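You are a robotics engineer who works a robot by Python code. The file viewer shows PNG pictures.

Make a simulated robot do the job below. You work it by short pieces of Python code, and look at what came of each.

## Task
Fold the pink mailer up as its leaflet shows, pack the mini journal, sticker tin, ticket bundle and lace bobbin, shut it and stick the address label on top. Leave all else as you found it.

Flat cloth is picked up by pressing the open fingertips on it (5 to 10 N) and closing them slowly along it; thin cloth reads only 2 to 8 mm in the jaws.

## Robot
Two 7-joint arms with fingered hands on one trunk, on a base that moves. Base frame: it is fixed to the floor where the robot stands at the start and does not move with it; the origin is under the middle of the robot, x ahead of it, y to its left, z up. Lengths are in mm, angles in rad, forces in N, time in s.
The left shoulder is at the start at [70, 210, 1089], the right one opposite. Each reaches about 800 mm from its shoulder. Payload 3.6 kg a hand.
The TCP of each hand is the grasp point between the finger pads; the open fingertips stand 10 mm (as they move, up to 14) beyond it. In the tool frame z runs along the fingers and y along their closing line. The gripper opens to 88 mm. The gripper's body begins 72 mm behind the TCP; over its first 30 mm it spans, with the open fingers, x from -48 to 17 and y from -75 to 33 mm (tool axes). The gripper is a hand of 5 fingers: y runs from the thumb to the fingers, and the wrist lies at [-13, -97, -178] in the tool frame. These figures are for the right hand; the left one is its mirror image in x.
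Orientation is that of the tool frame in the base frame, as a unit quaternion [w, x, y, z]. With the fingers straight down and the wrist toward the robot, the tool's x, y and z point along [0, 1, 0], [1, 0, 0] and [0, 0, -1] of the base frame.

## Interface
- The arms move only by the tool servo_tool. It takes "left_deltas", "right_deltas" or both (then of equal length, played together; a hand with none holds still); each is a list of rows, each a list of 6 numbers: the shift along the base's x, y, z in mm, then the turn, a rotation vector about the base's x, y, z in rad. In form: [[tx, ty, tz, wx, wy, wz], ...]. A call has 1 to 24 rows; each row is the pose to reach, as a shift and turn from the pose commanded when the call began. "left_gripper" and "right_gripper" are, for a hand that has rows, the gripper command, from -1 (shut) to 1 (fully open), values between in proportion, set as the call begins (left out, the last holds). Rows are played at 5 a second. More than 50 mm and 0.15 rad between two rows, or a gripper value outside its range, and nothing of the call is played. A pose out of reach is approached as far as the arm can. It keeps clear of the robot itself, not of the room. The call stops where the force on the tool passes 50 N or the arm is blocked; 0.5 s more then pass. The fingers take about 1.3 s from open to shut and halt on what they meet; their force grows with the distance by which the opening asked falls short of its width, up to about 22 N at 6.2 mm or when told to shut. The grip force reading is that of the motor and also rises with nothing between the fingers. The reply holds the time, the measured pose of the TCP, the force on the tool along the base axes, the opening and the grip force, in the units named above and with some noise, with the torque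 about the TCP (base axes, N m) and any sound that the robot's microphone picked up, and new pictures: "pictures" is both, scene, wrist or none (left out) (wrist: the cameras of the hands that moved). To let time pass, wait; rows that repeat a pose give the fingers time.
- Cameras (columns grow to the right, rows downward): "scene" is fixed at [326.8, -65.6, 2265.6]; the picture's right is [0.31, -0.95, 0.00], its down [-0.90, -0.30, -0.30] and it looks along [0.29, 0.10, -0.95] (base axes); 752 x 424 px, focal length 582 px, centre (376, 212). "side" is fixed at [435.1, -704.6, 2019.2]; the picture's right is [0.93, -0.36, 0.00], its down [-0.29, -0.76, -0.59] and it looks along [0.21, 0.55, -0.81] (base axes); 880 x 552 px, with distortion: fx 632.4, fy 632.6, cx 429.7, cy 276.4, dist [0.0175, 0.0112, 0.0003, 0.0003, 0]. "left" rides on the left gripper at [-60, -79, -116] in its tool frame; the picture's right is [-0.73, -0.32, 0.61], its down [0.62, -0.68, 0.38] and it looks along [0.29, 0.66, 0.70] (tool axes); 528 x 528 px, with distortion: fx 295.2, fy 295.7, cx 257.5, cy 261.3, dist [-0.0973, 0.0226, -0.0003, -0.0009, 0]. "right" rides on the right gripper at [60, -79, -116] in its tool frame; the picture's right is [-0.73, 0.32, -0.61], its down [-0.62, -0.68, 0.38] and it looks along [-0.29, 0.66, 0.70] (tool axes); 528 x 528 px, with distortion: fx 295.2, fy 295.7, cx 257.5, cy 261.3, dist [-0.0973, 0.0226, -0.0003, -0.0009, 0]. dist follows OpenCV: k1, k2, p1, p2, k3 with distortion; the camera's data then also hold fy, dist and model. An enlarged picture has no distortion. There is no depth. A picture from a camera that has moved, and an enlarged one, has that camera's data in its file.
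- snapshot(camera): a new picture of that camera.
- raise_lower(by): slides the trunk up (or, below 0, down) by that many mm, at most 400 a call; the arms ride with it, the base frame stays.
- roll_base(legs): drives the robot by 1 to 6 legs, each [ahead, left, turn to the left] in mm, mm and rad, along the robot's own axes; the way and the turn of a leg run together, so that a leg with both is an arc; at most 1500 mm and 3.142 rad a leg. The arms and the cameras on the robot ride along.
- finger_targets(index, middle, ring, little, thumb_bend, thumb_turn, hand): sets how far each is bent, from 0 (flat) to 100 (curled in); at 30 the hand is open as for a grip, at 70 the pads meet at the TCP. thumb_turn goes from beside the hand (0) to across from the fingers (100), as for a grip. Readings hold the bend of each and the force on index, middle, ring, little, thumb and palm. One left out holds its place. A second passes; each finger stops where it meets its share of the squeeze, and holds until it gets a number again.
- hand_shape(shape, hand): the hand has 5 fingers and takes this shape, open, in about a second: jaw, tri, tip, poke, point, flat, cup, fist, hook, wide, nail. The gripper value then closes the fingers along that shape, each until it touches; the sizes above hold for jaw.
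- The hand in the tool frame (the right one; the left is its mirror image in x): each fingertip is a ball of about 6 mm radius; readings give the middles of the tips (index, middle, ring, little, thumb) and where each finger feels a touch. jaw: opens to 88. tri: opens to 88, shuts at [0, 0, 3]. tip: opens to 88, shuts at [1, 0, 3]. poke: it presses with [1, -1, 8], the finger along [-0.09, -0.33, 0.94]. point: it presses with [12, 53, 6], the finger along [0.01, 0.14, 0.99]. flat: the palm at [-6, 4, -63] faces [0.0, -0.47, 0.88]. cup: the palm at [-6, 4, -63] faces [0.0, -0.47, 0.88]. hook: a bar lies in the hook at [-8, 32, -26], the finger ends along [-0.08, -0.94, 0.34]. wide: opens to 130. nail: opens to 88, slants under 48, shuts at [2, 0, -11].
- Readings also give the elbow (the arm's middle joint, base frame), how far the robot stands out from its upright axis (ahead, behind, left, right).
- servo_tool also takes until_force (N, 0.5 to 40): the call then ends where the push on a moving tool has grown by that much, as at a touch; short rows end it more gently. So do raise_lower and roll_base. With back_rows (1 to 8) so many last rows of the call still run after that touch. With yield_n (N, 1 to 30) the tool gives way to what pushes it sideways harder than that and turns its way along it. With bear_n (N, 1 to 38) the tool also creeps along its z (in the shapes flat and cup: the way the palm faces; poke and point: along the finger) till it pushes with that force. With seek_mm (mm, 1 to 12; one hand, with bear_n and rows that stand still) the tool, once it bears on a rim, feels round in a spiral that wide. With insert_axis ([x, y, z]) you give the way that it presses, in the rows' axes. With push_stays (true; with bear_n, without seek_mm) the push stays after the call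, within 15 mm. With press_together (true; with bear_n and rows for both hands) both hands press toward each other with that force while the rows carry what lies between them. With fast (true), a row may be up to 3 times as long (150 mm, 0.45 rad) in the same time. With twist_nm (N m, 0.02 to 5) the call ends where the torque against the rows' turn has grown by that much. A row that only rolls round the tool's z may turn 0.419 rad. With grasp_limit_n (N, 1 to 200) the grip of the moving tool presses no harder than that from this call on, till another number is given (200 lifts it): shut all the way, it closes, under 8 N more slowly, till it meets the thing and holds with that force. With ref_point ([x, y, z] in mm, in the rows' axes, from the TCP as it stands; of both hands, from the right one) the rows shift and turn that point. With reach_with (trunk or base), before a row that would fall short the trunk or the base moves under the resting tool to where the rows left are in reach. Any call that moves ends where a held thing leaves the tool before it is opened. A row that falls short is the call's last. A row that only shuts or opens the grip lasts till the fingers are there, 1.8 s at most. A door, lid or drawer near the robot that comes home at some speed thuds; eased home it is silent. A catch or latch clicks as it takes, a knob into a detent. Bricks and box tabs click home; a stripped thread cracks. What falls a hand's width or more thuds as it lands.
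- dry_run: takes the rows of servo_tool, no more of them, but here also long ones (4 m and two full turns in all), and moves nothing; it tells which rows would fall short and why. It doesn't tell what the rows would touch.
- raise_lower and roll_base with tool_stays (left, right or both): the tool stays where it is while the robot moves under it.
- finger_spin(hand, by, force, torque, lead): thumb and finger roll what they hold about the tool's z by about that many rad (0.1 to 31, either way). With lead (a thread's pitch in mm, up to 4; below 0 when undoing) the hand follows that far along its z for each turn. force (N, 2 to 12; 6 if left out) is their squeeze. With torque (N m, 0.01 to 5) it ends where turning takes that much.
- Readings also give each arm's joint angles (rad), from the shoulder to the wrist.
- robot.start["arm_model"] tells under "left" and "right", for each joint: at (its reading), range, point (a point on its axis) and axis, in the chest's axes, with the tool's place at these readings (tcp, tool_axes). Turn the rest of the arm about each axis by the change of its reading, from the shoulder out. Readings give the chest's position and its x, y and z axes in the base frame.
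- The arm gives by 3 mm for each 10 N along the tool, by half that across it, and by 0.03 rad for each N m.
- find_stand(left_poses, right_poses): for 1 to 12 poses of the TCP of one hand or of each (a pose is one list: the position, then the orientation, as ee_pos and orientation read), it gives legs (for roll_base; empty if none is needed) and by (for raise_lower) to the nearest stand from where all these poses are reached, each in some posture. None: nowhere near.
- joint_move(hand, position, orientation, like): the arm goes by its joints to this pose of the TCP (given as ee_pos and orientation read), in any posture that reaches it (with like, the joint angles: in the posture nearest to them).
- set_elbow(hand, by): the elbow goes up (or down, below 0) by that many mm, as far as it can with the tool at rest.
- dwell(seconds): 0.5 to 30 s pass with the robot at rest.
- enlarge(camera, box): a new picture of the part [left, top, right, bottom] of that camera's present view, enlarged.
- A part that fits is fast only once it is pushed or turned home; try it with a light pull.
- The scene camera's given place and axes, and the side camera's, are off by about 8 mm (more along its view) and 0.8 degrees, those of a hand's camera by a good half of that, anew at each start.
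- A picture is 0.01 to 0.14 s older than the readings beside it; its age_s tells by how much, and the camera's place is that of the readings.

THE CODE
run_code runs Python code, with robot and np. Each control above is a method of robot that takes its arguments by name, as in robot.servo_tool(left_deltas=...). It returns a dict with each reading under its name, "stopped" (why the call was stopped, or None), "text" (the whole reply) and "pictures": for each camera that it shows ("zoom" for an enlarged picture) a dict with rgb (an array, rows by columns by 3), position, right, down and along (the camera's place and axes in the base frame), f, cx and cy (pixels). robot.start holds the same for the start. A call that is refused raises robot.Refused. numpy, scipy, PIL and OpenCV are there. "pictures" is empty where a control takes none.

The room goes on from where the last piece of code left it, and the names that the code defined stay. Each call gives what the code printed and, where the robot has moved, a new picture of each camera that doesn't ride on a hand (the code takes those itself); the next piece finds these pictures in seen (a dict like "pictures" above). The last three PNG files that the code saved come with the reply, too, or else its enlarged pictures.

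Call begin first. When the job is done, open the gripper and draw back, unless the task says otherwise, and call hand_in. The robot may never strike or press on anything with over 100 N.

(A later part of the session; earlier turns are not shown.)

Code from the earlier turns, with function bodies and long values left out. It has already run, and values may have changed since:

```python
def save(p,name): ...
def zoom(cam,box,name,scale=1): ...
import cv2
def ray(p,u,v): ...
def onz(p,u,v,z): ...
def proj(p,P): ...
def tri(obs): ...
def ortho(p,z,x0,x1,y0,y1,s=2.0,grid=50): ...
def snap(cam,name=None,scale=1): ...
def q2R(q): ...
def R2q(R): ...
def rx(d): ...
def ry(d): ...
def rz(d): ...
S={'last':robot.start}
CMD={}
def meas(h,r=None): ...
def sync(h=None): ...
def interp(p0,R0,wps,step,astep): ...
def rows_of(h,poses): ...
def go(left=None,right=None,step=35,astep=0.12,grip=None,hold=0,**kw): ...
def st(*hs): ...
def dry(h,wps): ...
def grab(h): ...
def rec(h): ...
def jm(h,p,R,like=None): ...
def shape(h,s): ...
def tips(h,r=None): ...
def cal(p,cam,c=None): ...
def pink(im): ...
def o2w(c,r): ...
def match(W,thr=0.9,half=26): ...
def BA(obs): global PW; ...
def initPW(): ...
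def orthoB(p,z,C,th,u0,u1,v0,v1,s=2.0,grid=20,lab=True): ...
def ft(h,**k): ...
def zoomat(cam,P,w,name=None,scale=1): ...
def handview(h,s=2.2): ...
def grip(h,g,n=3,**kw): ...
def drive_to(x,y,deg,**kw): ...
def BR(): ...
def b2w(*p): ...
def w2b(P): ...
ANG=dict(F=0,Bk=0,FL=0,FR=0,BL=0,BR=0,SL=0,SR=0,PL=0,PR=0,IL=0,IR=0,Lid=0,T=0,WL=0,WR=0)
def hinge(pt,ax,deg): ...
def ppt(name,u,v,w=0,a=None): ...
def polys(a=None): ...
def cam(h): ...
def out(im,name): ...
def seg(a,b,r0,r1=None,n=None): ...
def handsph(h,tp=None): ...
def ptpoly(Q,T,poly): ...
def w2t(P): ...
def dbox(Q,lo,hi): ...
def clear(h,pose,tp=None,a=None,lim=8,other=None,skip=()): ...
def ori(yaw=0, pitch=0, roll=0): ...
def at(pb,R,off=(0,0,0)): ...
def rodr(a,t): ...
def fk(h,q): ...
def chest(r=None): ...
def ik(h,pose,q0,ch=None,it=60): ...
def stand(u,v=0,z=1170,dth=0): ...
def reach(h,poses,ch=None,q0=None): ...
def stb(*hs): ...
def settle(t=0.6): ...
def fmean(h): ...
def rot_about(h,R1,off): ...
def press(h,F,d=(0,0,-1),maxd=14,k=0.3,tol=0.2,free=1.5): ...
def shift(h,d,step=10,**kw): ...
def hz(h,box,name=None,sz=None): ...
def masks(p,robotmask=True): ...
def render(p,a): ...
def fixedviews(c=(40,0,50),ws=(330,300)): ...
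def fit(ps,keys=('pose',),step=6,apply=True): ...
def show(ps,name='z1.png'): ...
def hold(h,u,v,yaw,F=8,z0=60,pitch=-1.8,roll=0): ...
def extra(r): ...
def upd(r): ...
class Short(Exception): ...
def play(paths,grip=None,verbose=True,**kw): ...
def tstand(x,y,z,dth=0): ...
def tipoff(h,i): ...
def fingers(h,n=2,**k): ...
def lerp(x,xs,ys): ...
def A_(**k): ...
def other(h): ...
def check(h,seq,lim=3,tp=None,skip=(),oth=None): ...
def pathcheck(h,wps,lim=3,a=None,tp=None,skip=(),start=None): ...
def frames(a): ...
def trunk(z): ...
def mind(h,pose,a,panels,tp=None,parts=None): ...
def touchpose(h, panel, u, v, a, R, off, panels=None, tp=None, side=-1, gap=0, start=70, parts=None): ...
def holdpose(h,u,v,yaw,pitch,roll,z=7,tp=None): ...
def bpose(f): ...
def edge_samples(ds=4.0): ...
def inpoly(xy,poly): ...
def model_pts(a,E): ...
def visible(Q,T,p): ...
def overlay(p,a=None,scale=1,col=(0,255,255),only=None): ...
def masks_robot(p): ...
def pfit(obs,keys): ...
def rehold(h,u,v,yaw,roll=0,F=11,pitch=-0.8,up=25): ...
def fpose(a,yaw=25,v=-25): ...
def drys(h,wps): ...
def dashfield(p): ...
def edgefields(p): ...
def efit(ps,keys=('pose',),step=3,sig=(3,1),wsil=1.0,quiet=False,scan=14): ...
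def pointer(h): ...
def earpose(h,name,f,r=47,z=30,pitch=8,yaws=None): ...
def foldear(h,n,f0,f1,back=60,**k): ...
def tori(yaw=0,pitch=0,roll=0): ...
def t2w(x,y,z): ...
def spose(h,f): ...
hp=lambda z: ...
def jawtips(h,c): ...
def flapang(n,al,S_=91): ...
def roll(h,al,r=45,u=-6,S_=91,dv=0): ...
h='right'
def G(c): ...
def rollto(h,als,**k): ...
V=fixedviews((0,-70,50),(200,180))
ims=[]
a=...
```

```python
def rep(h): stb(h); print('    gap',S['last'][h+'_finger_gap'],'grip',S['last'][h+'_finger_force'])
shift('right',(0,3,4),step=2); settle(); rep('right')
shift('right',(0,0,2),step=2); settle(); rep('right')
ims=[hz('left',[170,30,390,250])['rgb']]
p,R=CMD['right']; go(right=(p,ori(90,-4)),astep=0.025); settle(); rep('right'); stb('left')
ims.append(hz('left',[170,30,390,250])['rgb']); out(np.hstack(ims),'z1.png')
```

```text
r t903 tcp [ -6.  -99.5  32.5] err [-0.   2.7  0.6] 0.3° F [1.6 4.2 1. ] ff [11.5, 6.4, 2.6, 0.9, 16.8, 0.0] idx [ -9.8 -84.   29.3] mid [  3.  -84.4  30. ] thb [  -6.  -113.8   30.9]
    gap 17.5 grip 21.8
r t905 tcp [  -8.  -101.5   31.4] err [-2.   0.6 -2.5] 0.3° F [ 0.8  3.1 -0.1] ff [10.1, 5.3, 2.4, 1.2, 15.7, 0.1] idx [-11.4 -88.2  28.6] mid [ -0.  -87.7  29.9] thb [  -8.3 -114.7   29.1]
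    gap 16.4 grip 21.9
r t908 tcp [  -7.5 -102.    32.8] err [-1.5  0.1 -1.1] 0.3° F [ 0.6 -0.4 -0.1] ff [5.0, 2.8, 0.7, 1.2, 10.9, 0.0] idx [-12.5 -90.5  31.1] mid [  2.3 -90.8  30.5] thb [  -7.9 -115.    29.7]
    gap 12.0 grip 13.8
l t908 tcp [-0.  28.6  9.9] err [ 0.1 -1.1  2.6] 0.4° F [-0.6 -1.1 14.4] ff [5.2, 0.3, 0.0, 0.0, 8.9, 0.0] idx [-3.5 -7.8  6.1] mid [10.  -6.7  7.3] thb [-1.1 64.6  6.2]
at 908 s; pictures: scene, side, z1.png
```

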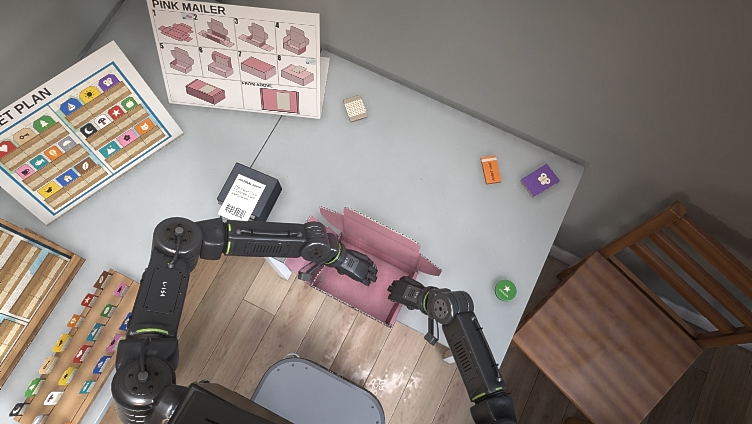

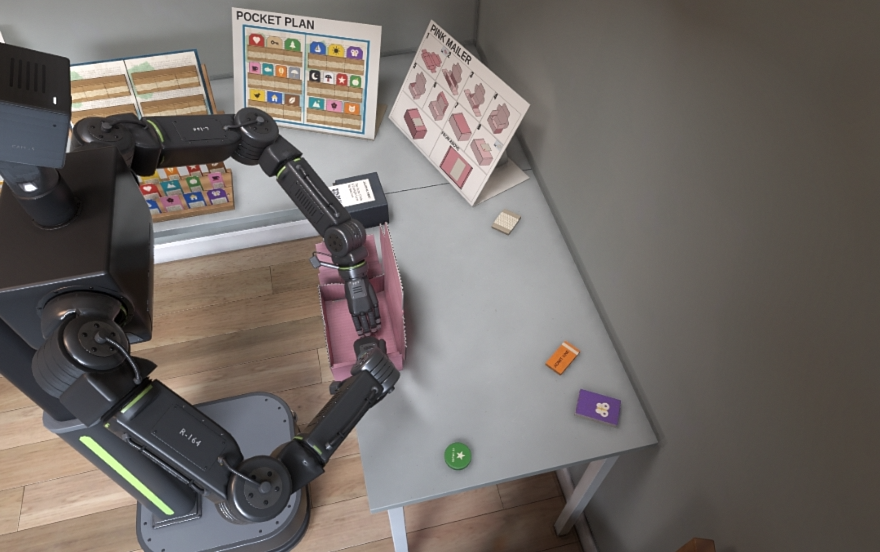

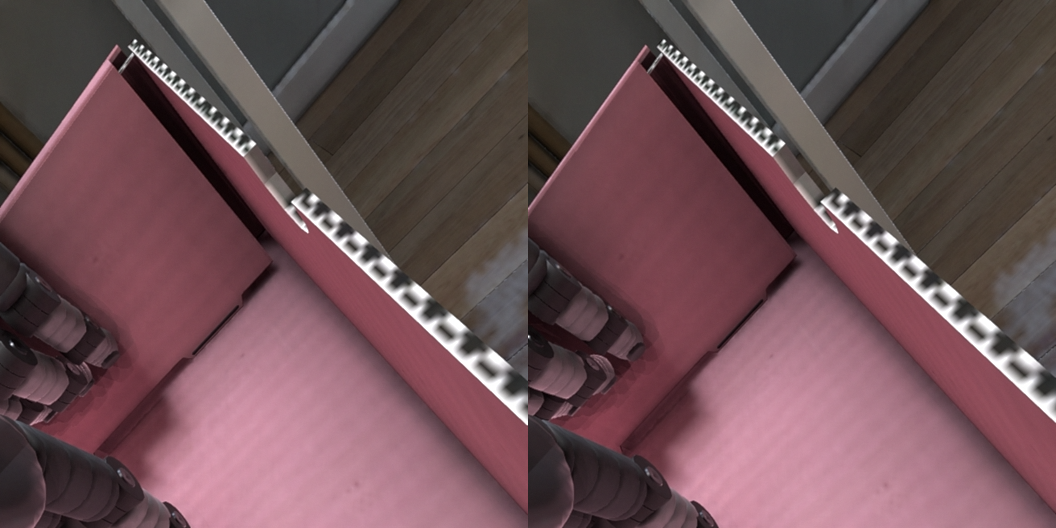

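```python
p,R=CMD['right']; go(right=(p+BR()@[0,-2,0],R),step=0.7,grip={'right':-1}); settle(1); rep('right')
ims=[hz('left',[170,30,390,250])['rgb']]
p,R=CMD['right']; go(right=(p+BR()@[0,-1,0],R),step=0.7); settle(1); rep('right'); stb('left')
ims.append(hz('left',[170,30,390,250])['rgb']); out(np.hstack(ims),'z1.png')
```

```text
r t910 tcp [  -7.5 -103.6   31.9] err [-1.5  0.5 -2. ] 0.3° F [-0.3 -1.9 -0.2] ff [9.1, 4.0, 1.1, 1.8, 18.1, 0.0] idx [-11.4 -96.5  29.3] mid [  1.5 -96.9  30.3] thb [  -7.  -112.5   29.1]
    gap 5.2 grip 22.6
r t911 tcp [  -7.3 -103.8   31.6] err [-1.3  1.4 -2.3] 0.3° F [-1.  -0.3  0.2] ff [9.6, 4.8, 1.4, 2.1, 18.0, 0.1] idx [-11.2 -96.7  29. ] mid [  2.5 -96.5  29.8] thb [  -6.7 -112.7   28.8]
    gap 5.5 grip 22.0
l t911 tcp [ 1.5 30.6 11.4] err [1.6 0.9 4.1] 0.4° F [-1.1  1.7 14.9] ff [3.9, 0.9, 0.0, 0.0, 9.5, 0.0] idx [-2.4 -4.8  8.8] mid [11.4 -4.6  8.7] thb [ 0.4 67.7  9.7]
at 911 s; pictures: scene, side, z1.png
```

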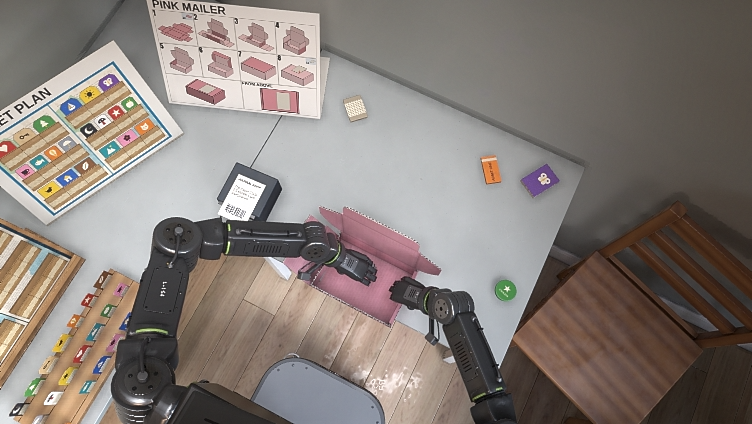

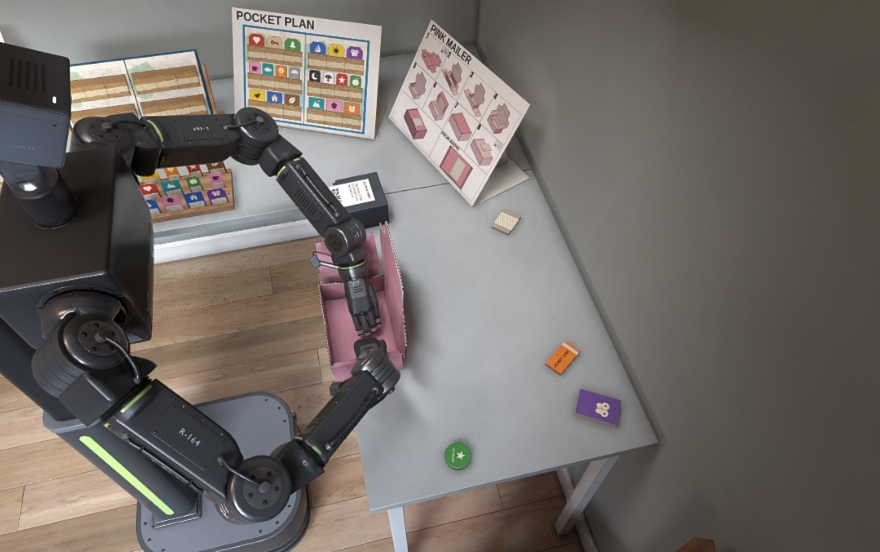

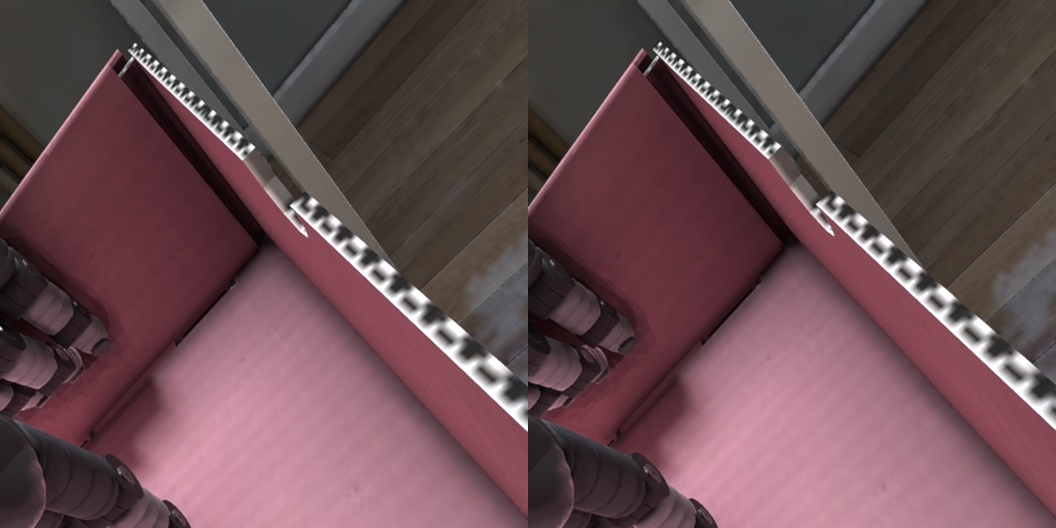

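```python
LOG=[]
def upd(r):
    S['last']=r; LOG.append(r['text']); e=extra(r)
    if e: print('  >>',' | '.join(e)[:400])
    return r
print([k for k in S['last'] if k not in robot.start])
p,R=CMD['right']; go(right=(p,ori(90,0)),astep=0.025); print(press('right',5,maxd=6,free=1)); rep('right')
print(S['last']['text'])
p,R=CMD['right']; go(right=(p+[0,0,2],R)); 
grip('right',G(16),n=5); settle(); rep('right')
ims=[hz('left',[190,70,340,220])['rgb']]
grip('right',G(26),n=5); settle(); rep('right')
ims.append(hz('left',[190,70,340,220])['rgb']); out(cv2.resize(np.hstack(ims),None,fx=1.5,fy=1.5),'z1.png')
```

```text
['left_mean force', 'left_touch', 'right_mean force', 'right_touch']
5.0
r t919 tcp [  -6.8 -104.9   31.6] err [-0.8  0.2  1.6] 0.3° F [-1.6  1.4  5. ] ff [9.9, 6.1, 1.3, 2.7, 18.2, 0.1] idx [-10.  -97.9  28.6] mid [  1.3 -98.6  29.8] thb [  -6.6 -114.3   29.3]
    gap 5.7 grip 21.6
time_s: 919.4
left_ee_pos: [560.4, 59.2, 811.7]
left_orientation: [0.006, 0.998, -0.055, 0.03]
left_force: [-0.7, -2.0, 13.0]
left_mean force: [-0.27, -2.25, 13.45]
left_torque: [0.26, 0.02, 0.01]
left_finger_gap: 59.2
left_finger_force: 0.0
left_shape: jaw
left_bend: [43.0, 44.0, 43.0, 43.0, 43.0, 99.0]
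left_finger forces: [3.4, 0.0, 0.1, 0.0, 10.0, 0.0]
left_fingertips: [[-5.5, 35.3, 2.9], [8.7, 34.8, 2.5], [22.6, 35.7, 1.1], [36.3, 37.5, -10.8], [0.3, -36.3, 2.5]]
left_touch: [[-8.2, 37.9, 9.0], -, -, -, [-3.4, -40.9, 9.2]]
left_joint angles: [1.072, 0.569, -1.698, 1.499, 1.606, -0.602, -0.822]
left_elbow: [449.7, 390.9, 1116.9]
right_ee_pos: [534.4, -72.1, 832.6]
right_orientation: [0.001, 0.068, 0.998, 0.0]
right_force: [-1.4, 2.4, 5.7]
right_mean force: [-1.35, 1.62, 5.03]
right_torque: [-0.03, -0.06, 0.18]
right_finger_gap: 5.7
right_finger_force: 21.6
right_shape: jaw
right_bend: [70.0, 70.0, 70.0, 70.0, 67.0, 100.0]
right_finger forces: [9.9, 6.1, 1.3, 2.7, 18.2, 0.1]
right_fingertips: [[3.2, 7.0, 3.0], [-8.1, 6.3, 1.8], [-23.5, 8.4, -1.6], [-36.2, 5.9, -10.5], [-0.1, -9.4, 2.3]]
right_touch: [[2.8, 4.2, 3.3], [-8.5, 2.9, 2.3], [-21.9, 3.7, -2.2], [-35.9, 3.5, -9.8], [0.1, -6.4, 2.0]]
right_joint angles: [0.782, 0.686, -1.21, 1.571, 1.497, -0.96, -0.953]
right_elbow: [299.4, -334.0, 1077.5]
trunk travel left (down, up): [-786.0, 154.0]
robot x, y, heading: [96.6, 84.8, -0.13]
stands out: [521.0, 267.0, 420.0, 459.0]
chest position: [96.6, 83.3, 1249.7]
chest axes: [[0.9908, -0.1354, -0.0007], [0.1354, 0.9908, 0.0003], [0.0006, -0.0004, 1.0]]
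  >> heard: click, click, click, click
r t924 tcp [  -6.9 -104.5   29.9] err [-0.9  0.6 -2.1] 0.0° F [ 0.  -0.1 -0.3] ff [0.1, 0.0, 0.1, 0.0, 0.0, 0.0] idx [-12.2 -89.5  26.7] mid [  3.5 -89.5  27.1] thb [  -6.5 -121.    26.8]
    gap 20.0 grip 0.0
r t926 tcp [  -6.8 -104.4   29.8] err [-0.8  0.7 -2.2] 0.1° F [-0.2 -0.1  0.2] ff [0.1, 0.0, 0.0, 0.1, 0.0, 0.0] idx [-12.1 -78.9  26.6] mid [  3.1 -78.5  27.3] thb [  -7.3 -130.5   26.4]
    gap 38.4 grip 0.0
at 926 s; pictures: scene, side, z1.png
```

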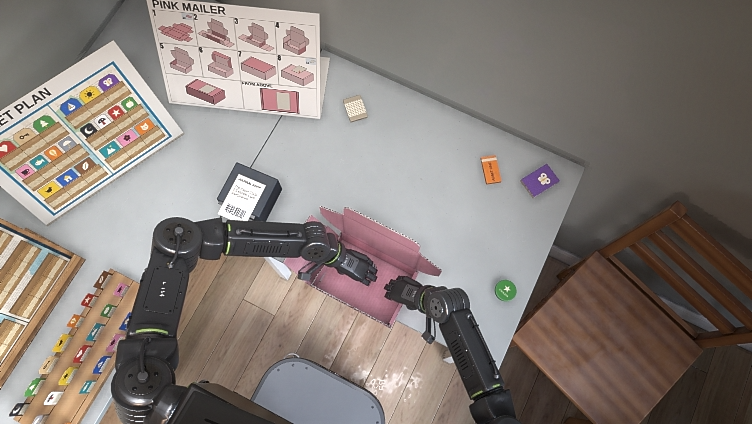

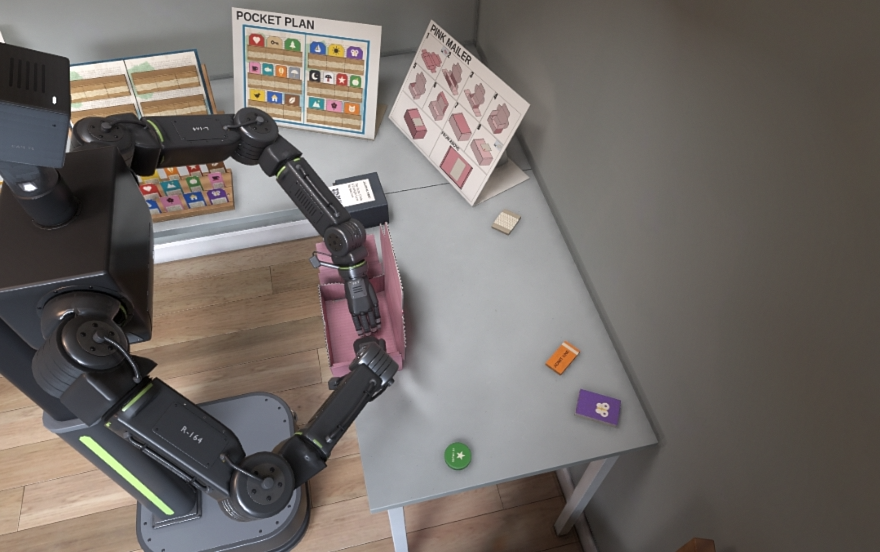

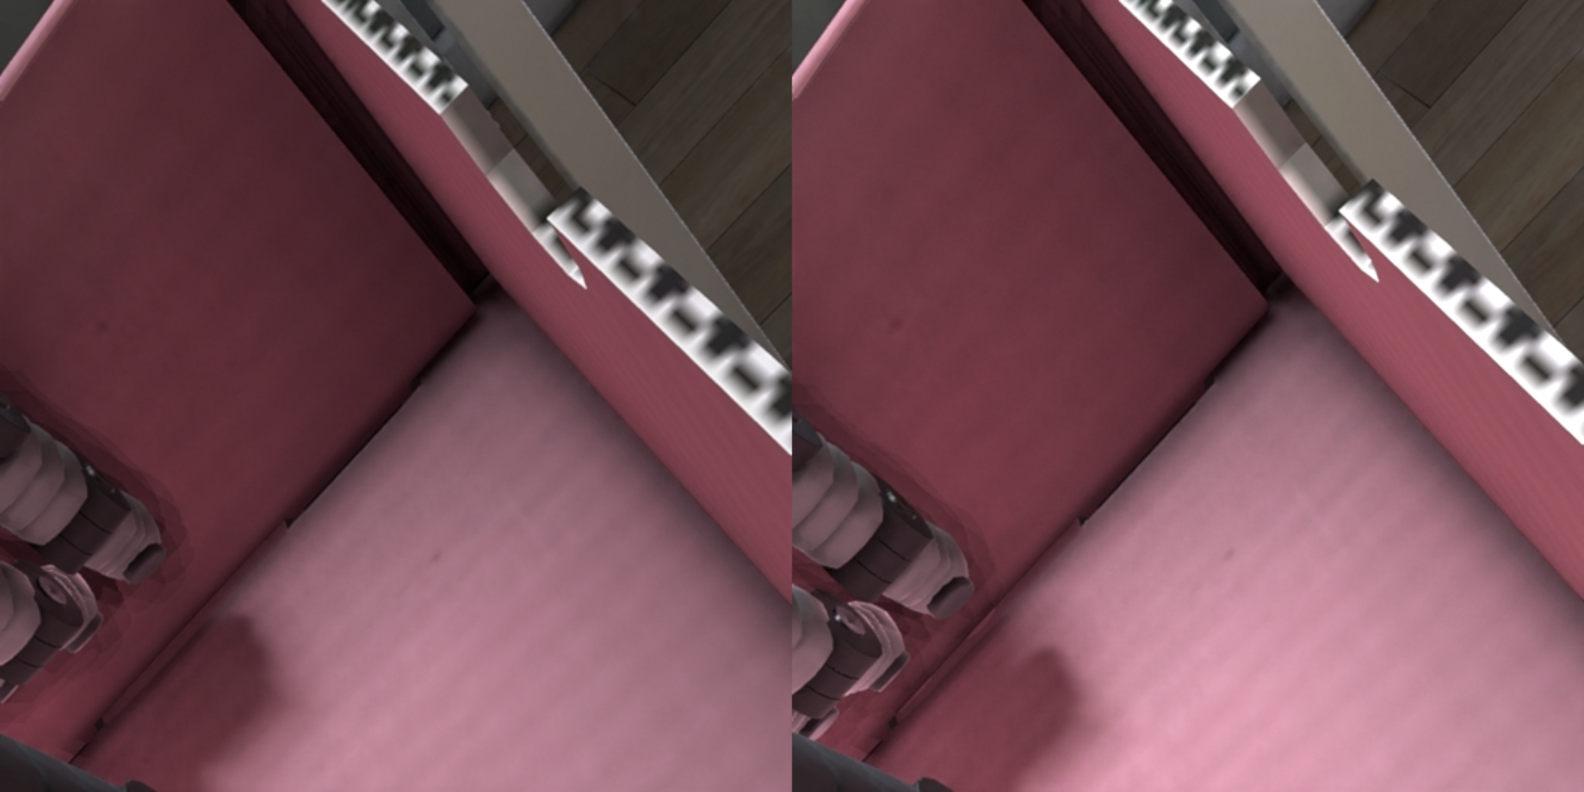

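```python
ANG.update(SR=90,PR=90,IR=90,FR=90,BR=90,F=88,Bk=89)
shift('right',(0,0,85),step=15); shift('right',(0,-100,30),step=25)
shift('left',(0,0,140),step=18); grip('left',1); grip('right',1)
h='left'; p0=roll(h,0,S_=48)[0]; wp=[at((-10,200,190),ori(-90,-8)),(p0[0]+BR()@[0,5,40],p0[1])]
print(drys(h,wp+[p0]),pathcheck(h,wp+[p0],lim=15)); go(left=wp[:1],step=20); settle()
V=fixedviews((0,0,60),(280,250)); efit(V,('pose','SL','F','Bk','Lid','FL','BL'),scan=8); show(V)
hp=lambda z: holdpose('right',-2,-36,88,-1.5,-3,z=z)
print(pathcheck('right',[hp(120),hp(13)],lim=10,skip=('base','table')))
q=S['last'][h+'_joint angles']
for al,S_ in ((0,50),(0,62),(0,91),(30,91),(60,91),(90,91),(120,91),(150,91),(180,91)):
    ps,c,a=roll(h,al,S_=S_); q,e,m,_=ik(h,ps,q); print(al,S_,'c %.1f'%c,int(e),round(m,2),{k:v for k,v in clear(h,ps,tp=jawtips(h,c),a=a,lim=12,other=(hp(7),S['last']['right_fingertips']),skip=('FL','BL','IL','SL','PL')).items()},clear('right',hp(7),a=a,lim=9,skip=('base','table')))
```

```text
every row is in reach {'index-IL': 12.0, 'middle-IL': 10.5, 'ring-IL': 12.5, 'thumb-disp': 4.8}
efit -426 table xy [ 46.4 385.9] th-TT -0.6 {'SL': 61.0, 'F': 86.5, 'Bk': 89.0, 'Lid': -2.0, 'FL': 95.5, 'BL': 103.0}
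{'thumb-PR': 9.2, 'thumb-IR': 9.0}
0 50 c 50.0 0 0.3 {'thumb-disp': 9.7} {}
0 62 c 50.0 0 0.31 {} {}
0 91 c 50.0 0 0.38 {} {}
30 91 c 50.0 0 0.39 {} {}
60 91 c 38.0 0 0.39 {} {}
90 91 c 32.8 0 0.37 {} {}
120 91 c 29.1 0 0.45 {} {}
150 91 c 21.2 0 0.48 {} {}
180 91 c 10.2 0 0.49 {} {}
at 941 s; pictures: scene, side, z1.png
```

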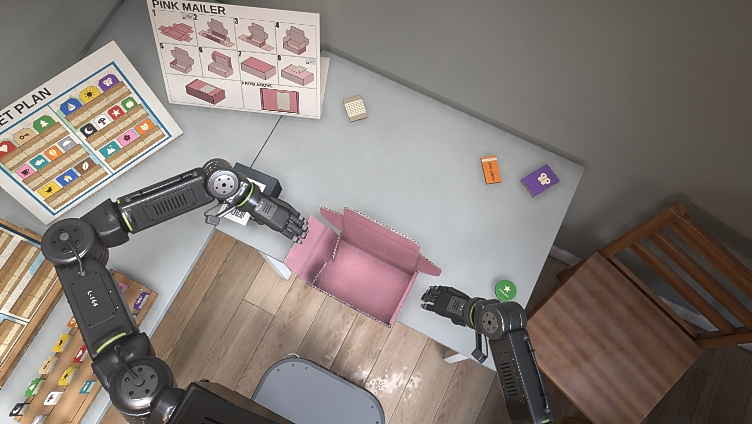

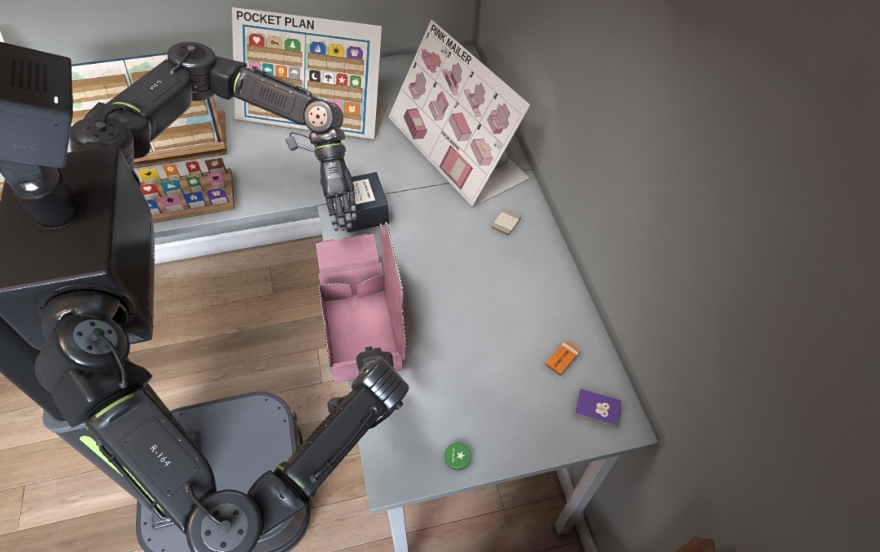

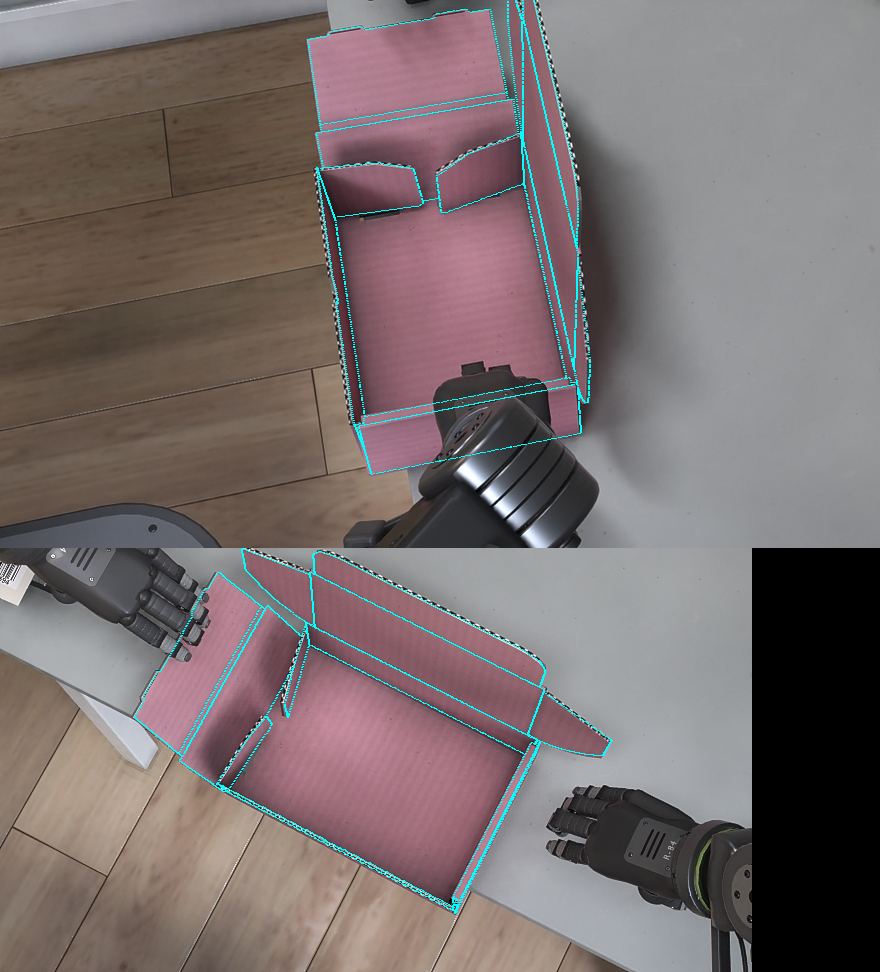

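```python
def roll(h,al,r=45,u=-6,S_=91,dv=0):
    s=1 if h=='left' else -1; n='L' if s>0 else 'R'; a=A_(**flapang(n,al,S_))
    f=ppt('I'+n,u,s*(184+r),-7.0,a)
    if al<=60:
        c=38.; pit=float(lerp(al,[0,60],[-17,-25]))
    else:
        zt=float(lerp(al,[75,90,120,150,180],[58,50,40,30,25])); dy=115.3+dv-s*f[1]; dz=f[2]-zt
        c=np.hypot(dy,dz)/2; pit=-np.degrees(np.arctan2(dz,dy))
    R=ori(-s*90,pit); return at(f,R,(0,c,2.8)),c,a
go(right=hp(120),step=20); go(right=hp(12),step=14); print(press('right',14,tol=0.12)); stb('right')
h='left'; grip(h,G(38),n=4); settle()
p0=roll(h,0,S_=48)[0]; wp=[(p0[0]+BR()@[0,8,70],p0[1]),p0]; pc=pathcheck(h,wp,lim=15); print(pc); assert min(list(pc.values())+[99])>5
go(left=wp,step=14)
go(left=[roll(h,0,S_=x)[0] for x in (61,76,91)],step=7); settle(); stb()
go(left=[roll(h,al)[0] for al in (15,30,45,60)],step=5); settle(); stb()
a=rollto(h,(75,90)); stb('right')
ANG.update(a); V=fixedviews((0,60,70),(200,180)); efit(V,('pose','SL','IL'),scan=8); show(V)
```

```text
13.7
r t955 tcp [ -2.6 -35.4   9. ] err [-0.6  0.6  4.7] 0.4° F [-1.  -2.6 13.7] ff [0.1, 7.0, 0.0, 0.1, 6.5, 0.0] idx [-6.5 12.3  6.4] mid [ 7.4 13.8  7.9] thb [ -4.1 -85.1   7.7]
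{'middle-IL': 8.6, 'index-IL': 14.6, 'ring-IL': 11.9, 'little-IL': 14.9}
l t966 tcp [ -5.5 150.6 111.6] err [ 0.5  0.3 -1.5] 0.4° F [0.6 0.4 0. ] ff [0.0, 0.4, 0.1, 0.1, 0.0, 0.0] idx [ -9.7 113.6 118.7] mid [  3.7 113.7 119.9] thb [ -5.2 186.1  97.4]
r t966 tcp [ -2.5 -35.    9.3] err [-0.5  1.   5. ] 0.3° F [ 0.8 -0.4 13.1] ff [0.1, 6.7, 0.1, 0.0, 6.9, 0.0] idx [-5.8 13.9  8.3] mid [ 7.6 14.9  7.8] thb [ -3.5 -85.2   7. ]
l t970 tcp [ -4.5 104.1  88.7] err [ 1.5  0.9 -0.9] 0.2° F [0.4 1.2 2.2] ff [0.0, 2.3, 0.0, 0.0, 0.0, 0.0] idx [ -9.   68.6 101.8] mid [  4.8  69.8 101.7] thb [ -4.1 137.3  69.7]
r t970 tcp [ -2.6 -35.1   9.3] err [-0.6  0.9  5. ] 0.3° F [ 0.3 -1.  13.6] ff [0.1, 6.9, 0.0, 0.0, 6.8, 0.1] idx [-5.9 13.8  8.3] mid [ 7.6 14.8  7.8] thb [ -3.6 -85.3   7. ]
75 l t972 tcp [-6.1 91.  76.1] err [-0.1  1.5 -1.4] 0.4° F [-0.4  0.8  1.6] ff [0.1, 1.5, 0.0, 0.1, 0.0, 0.0] idx [-10.9  62.   90.5] mid [ 3.6 60.9 90.9] thb [ -6.3 118.1  56.3]
90 l t974 tcp [-3.5 88.3 65.6] err [ 2.5  0.8 -1.9] 0.2° F [-0.2  0.6  1.9] ff [0.2, 1.5, 0.0, 0.1, 0.1, 0.0] idx [-8.2 58.1 77.4] mid [ 6.2 57.4 77. ] thb [ -3.8 117.   48.2]
r t974 tcp [ -2.7 -35.5   9.4] err [-0.7  0.5  5.1] 0.3° F [ 0.6 -1.3 13.9] ff [0.0, 7.1, 0.0, 0.0, 6.7, 0.1] idx [-6.  13.4  8.4] mid [ 7.8 13.8  7.4] thb [ -4.4 -84.5   7.7]
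efit -244 table xy [ 46.5 386.1] th-TT -0.9 {'SL': 91.0, 'IL': 39.2}
at 974 s; pictures: scene, side, z1.png
```

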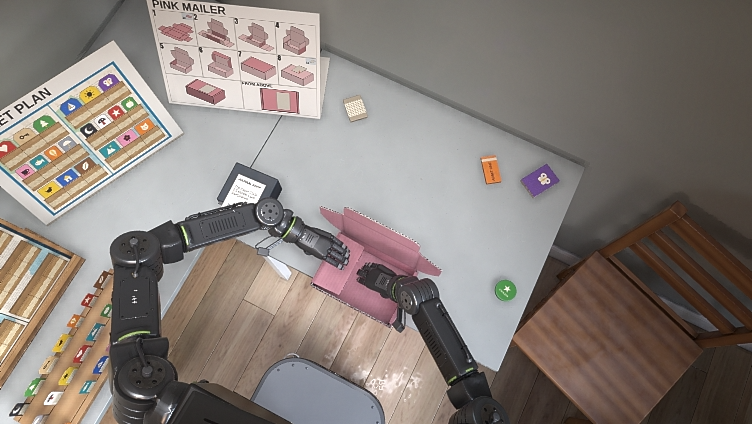

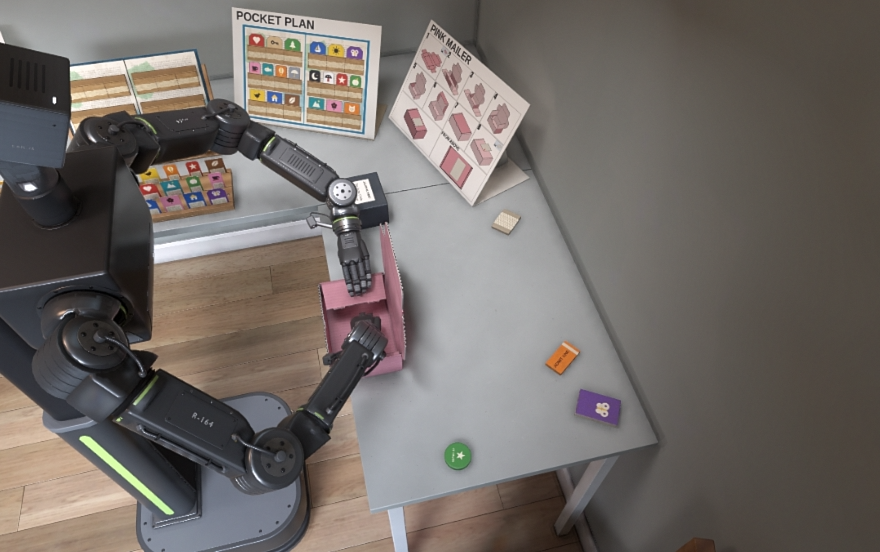

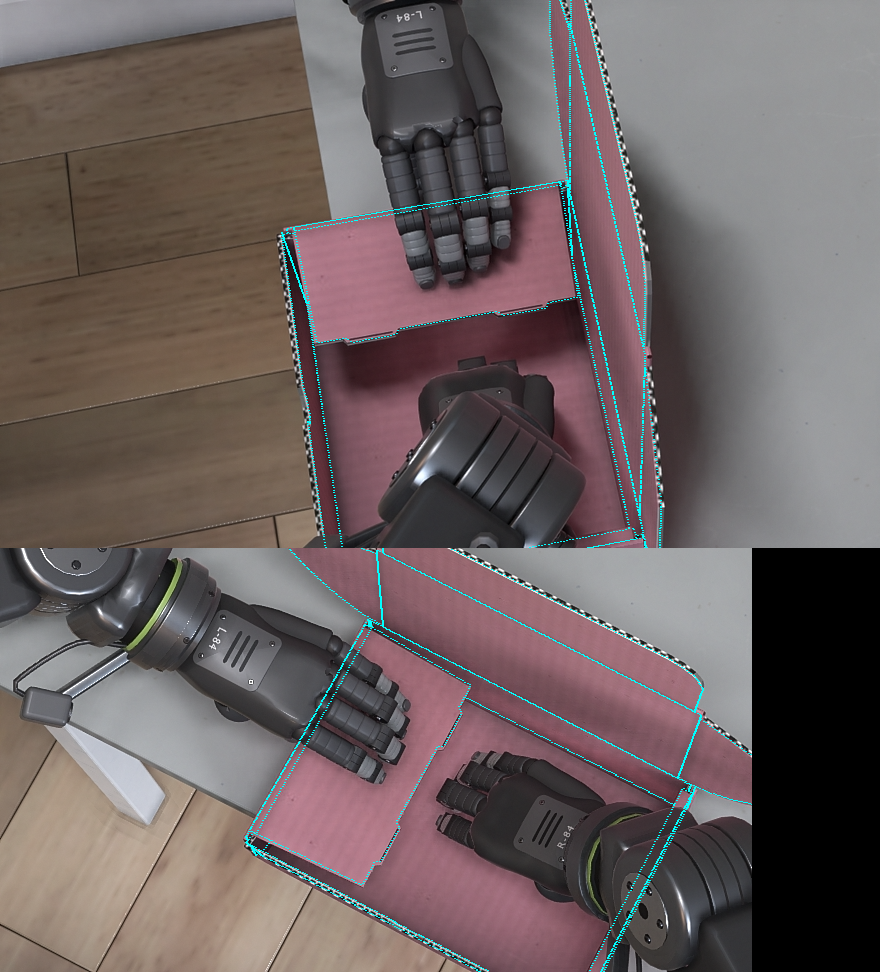

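```python
a=rollto(h,(103,115,127,139,150,159)); stb('right')
ims=[hz('right',[138,30,358,250])['rgb']]
def step_to(h,v,z,pit,c):
    s=1 if h=='left' else -1
    go(**{h:at((-6,s*v,z),ori(-s*90,pit))},step=1.2,astep=0.025,grip={h:G(c)}); settle(0.8); rep(h)
step_to(h,99.3,34,-5,14.5); ims.append(hz('right',[138,30,358,250])['rgb'])
step_to(h,101.5,35,-8,11); ims.append(hz('right',[138,30,358,250])['rgb'])
step_to(h,104,35,-8,6); ims.append(hz('right',[138,30,358,250])['rgb'])
out(np.vstack([np.hstack(ims[:2]),np.hstack(ims[2:])]),'z1.png')
```

```text
103 l t978 tcp [-4.4 87.5 59.4] err [ 1.6  0.6 -0.6] 0.4° F [-0.3 -0.3  1.4] ff [0.3, 1.0, 0.1, 0.0, 0.0, 0.0] idx [-9.2 56.9 68. ] mid [ 4.6 57.6 67.7] thb [ -4.4 116.5  45.2]
115 l t980 tcp [-3.6 88.3 52.7] err [ 2.4  0.9 -0.3] 0.2° F [ 0.7 -0.5  4.2] ff [0.8, 3.0, 0.0, 0.1, 0.0, 0.1] idx [-9.6 58.8 58.7] mid [ 5.9 57.8 58.7] thb [ -4.1 117.2  41.1]
127 l t981 tcp [-4.7 90.  46.2] err [ 1.3  1.  -0.2] 0.3° F [ 0.7 -0.2  2.4] ff [0.9, 0.6, 0.5, 0.0, 0.5, 0.1] idx [-9.7 65.2 48.7] mid [ 3.8 64.6 49.3] thb [ -5.1 114.4  38.4]
139 l t983 tcp [-5.6 92.6 39.1] err [ 0.4  1.1 -1. ] 0.2° F [ 0.6 -0.9  2.6] ff [0.9, 0.8, 0.7, 0.0, 0.1, 0.0] idx [-11.2  67.7  40. ] mid [ 2.8 69.2 39.9] thb [ -5.6 116.4  33.2]
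150 l t985 tcp [-5.9 95.4 35.4] err [0.1 0.9 0.4] 0.3° F [-0.   1.3  2.5] ff [0.9, 0.7, 0.4, 0.1, 1.1, 0.0] idx [-10.8  75.1  33.2] mid [ 3.3 75.4 35.2] thb [ -5.1 113.4  31.9]
159 l t986 tcp [-5.5 98.4 33. ] err [0.5 1.  0.7] 0.2° F [-0.6  0.6  3.7] ff [1.6, 0.5, 0.1, 0.1, 1.3, 0.1] idx [-10.2  80.9  30.7] mid [ 3.  80.7 31.1] thb [ -5.7 114.   30.6]
r t986 tcp [ -2.4 -36.2   9.5] err [-0.5  0.1  5.2] 0.4° F [ 0.6 -1.8 14.3] ff [0.0, 6.8, 0.0, 0.0, 7.4, 0.0] idx [-6.1 12.7  8.5] mid [ 7.4 13.7  8.4] thb [ -4.4 -85.5   6.6]
l t989 tcp [-5.3 98.2 32.1] err [ 0.7 -1.1 -1.9] 0.4° F [-0.7 -0.9  0.3] ff [6.1, 3.0, 1.7, 0.4, 10.8, 0.1] idx [-10.9  82.2  30.1] mid [ 3.6 81.8 30.9] thb [ -5.6 112.1  28.3]
    gap 20.5 grip 13.8
l t991 tcp [ -5.8 101.8  32. ] err [ 0.2  0.3 -3. ] 0.5° F [ 1.1 -2.6 -0.1] ff [8.8, 5.2, 2.5, 1.9, 16.6, 0.0] idx [-11.1  88.9  30.9] mid [ 3.5 86.6 31.2] thb [ -5.7 113.6  29. ]
    gap 16.8 grip 22.1
l t993 tcp [ -5.6 105.7  32.4] err [ 0.4  1.7 -2.6] 0.6° F [ 0.4 -3.   0.1] ff [9.6, 5.3, 1.9, 1.8, 16.2, 0.0] idx [-10.7  92.6  31. ] mid [ 3.2 92.3 31.8] thb [ -5.2 115.   28.8]
    gap 13.1 grip 21.6
at 994 s; pictures: scene, side, z1.png
```

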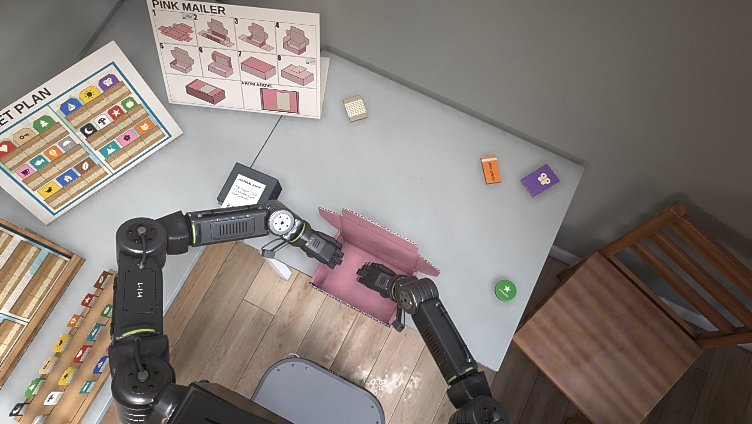

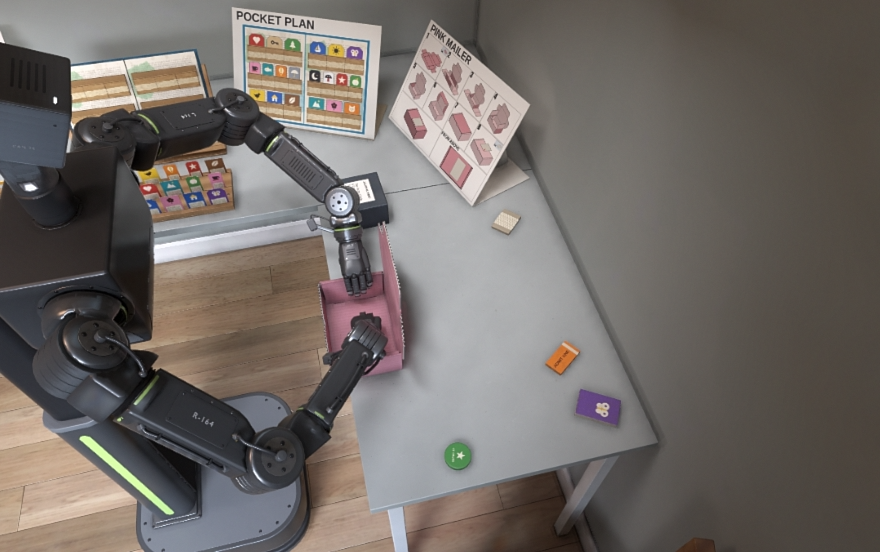

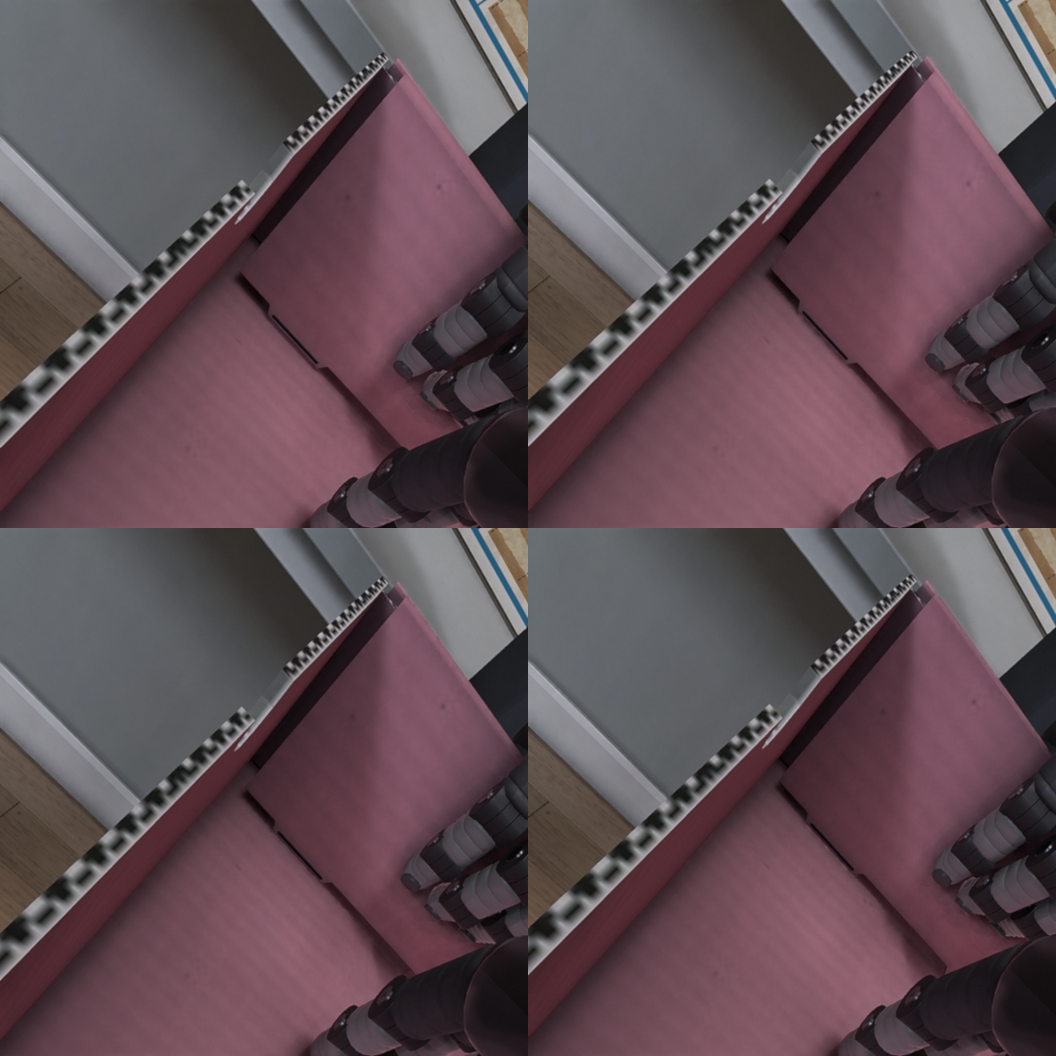

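```python
step_to(h,104,36,-11,6); ims=[hz('right',[138,30,358,250])['rgb']]
if S['last']['left_finger_gap']>7: step_to(h,105,36,-14,6)
settle(1); rep(h); stb('right'); ims.append(hz('right',[138,30,358,250])['rgb']); out(np.hstack(ims),'z1.png')
```

```text
l t998 tcp [ -5.2 105.1  31.9] err [ 0.8  1.1 -4.1] 0.4° F [-0.2  3.  -0.1] ff [7.6, 3.8, 0.6, 2.8, 17.2, 0.0] idx [-10.   97.   32.2] mid [ 3.7 95.2 31.7] thb [ -4.4 113.3  29.4]
    gap 9.3 grip 21.8
l t1000 tcp [ -5.1 105.3  32.3] err [ 0.9  0.3 -3.7] 0.7° F [-0.4 -0.9  0.1] ff [7.6, 3.5, 1.7, 4.6, 16.5, 0.0] idx [-10.6  96.   32. ] mid [ 3.4 95.8 31.6] thb [ -4.3 113.3  29.4]
    gap 8.2 grip 22.5
l t1001 tcp [ -5.2 105.3  32.2] err [ 0.8  0.3 -3.8] 0.7° F [-0.2 -0.6 -0. ] ff [7.4, 3.3, 1.8, 5.1, 16.5, 0.0] idx [-10.7  96.   31.9] mid [ 3.3 95.8 31.5] thb [ -5.5 113.2  28.8]
    gap 7.4 grip 22.0
r t1001 tcp [ -1.5 -35.5  10.6] err [0.4 0.8 6.3] 0.4° F [-0.  -1.3 14.8] ff [0.1, 6.9, 0.0, 0.0, 7.8, 0.1] idx [-4.8 13.3  9.6] mid [ 9.2 13.8  9.7] thb [ -3.8 -83.2   8.6]
at 1002 s; pictures: scene, side, z1.png
```

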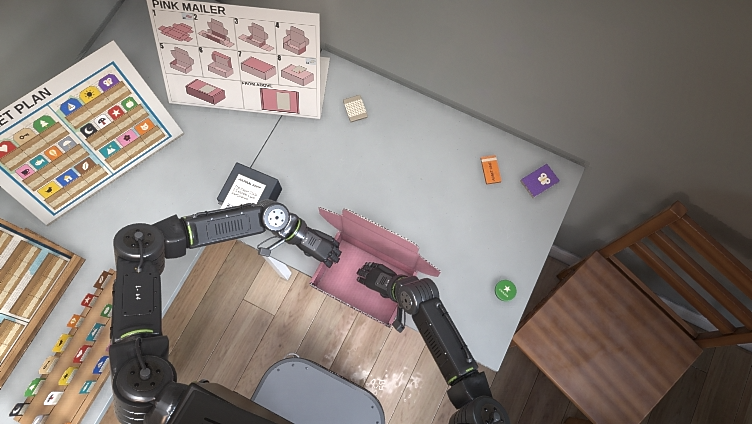

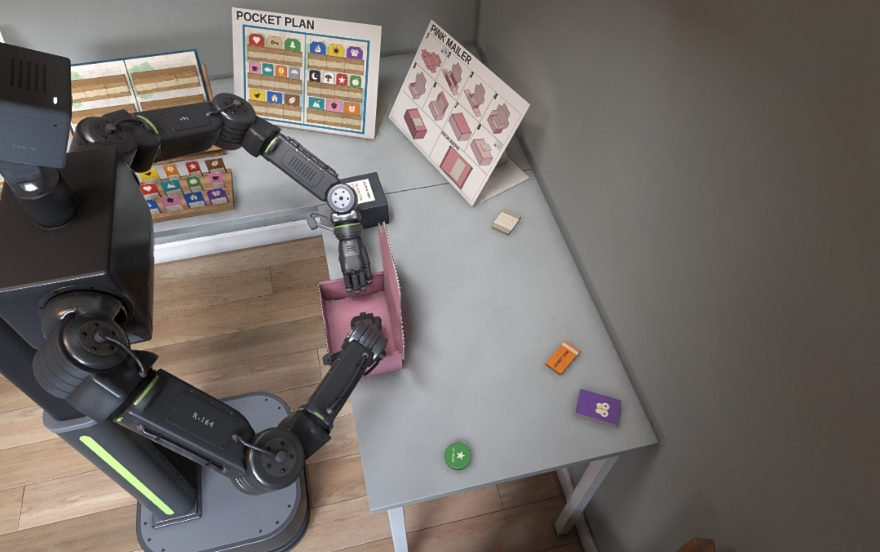

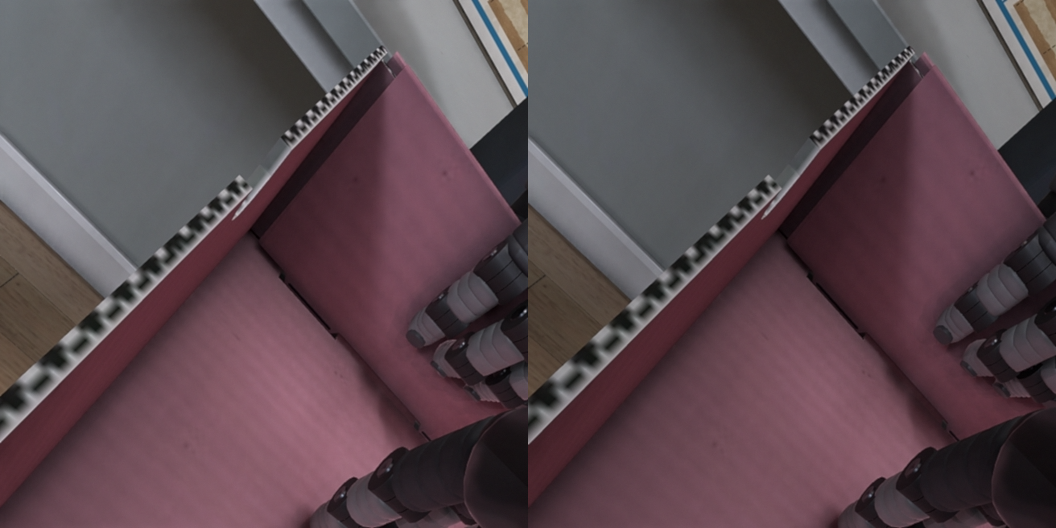

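```python
step_to(h,105,34,-6,6); step_to(h,105,33,0,6); print(press('left',5,maxd=6,free=1)); rep(h)
ims=[hz('right',[188,70,338,220])['rgb']]
shift(h,(0,0,2)); grip(h,G(16),n=5); settle(); rep(h); grip(h,G(26),n=5); settle(); rep(h)
ims.append(hz('right',[188,70,338,220])['rgb']); out(cv2.resize(np.hstack(ims),None,fx=1.5,fy=1.5),'z1.png')
```

```text
l t1006 tcp [ -6.6 106.8  33. ] err [-0.6  1.8 -1. ] 0.3° F [ 0.5  0.2 -0.2] ff [7.5, 3.1, 1.7, 3.2, 15.8, 0.1] idx [-12.9  98.4  30.5] mid [ 2.  97.5 31.1] thb [ -6.8 115.1  30.6]
    gap 6.5 grip 22.1
l t1009 tcp [ -6.1 106.4  32.6] err [-0.1  1.4 -0.4] 0.2° F [-1.  -0.4  3.4] ff [9.8, 5.0, 1.8, 1.8, 18.0, 0.0] idx [-12.4  98.3  29.3] mid [ 3. 98. 30.] thb [ -6.4 114.9  31.1]
    gap 5.3 grip 21.7
5.6
l t1011 tcp [ -5.6 105.   32.8] err [0.4 0.  0.3] 0.1° F [-0.   1.2  5.6] ff [9.9, 4.9, 1.9, 1.4, 18.9, 0.0] idx [-11.9  96.9  29.5] mid [ 3.5 96.7 30.2] thb [ -5.9 113.5  31.3]
    gap 4.9 grip 21.7
  >> heard: click, click
l t1014 tcp [ -4.5 105.1  32.5] err [ 1.5  0.1 -2. ] 0.1° F [ 0.2 -0.1  0.1] ff [0.1, 0.0, 0.1, 0.1, 0.0, 0.1] idx [-9.5 90.  29.4] mid [ 4.4 89.2 29.3] thb [ -4.6 121.   28.9]
    gap 19.4 grip 0.0
l t1017 tcp [ -4.5 105.   32.5] err [ 1.5 -0.  -2. ] 0.1° F [-0.1  0.1 -0.1] ff [0.0, 0.0, 0.0, 0.1, 0.0, 0.1] idx [-9.5 78.5 29.6] mid [ 4.3 79.  28.7] thb [ -4.5 131.   29.6]
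    gap 38.1 grip 0.0
at 1017 s; pictures: scene, side, z1.png
```

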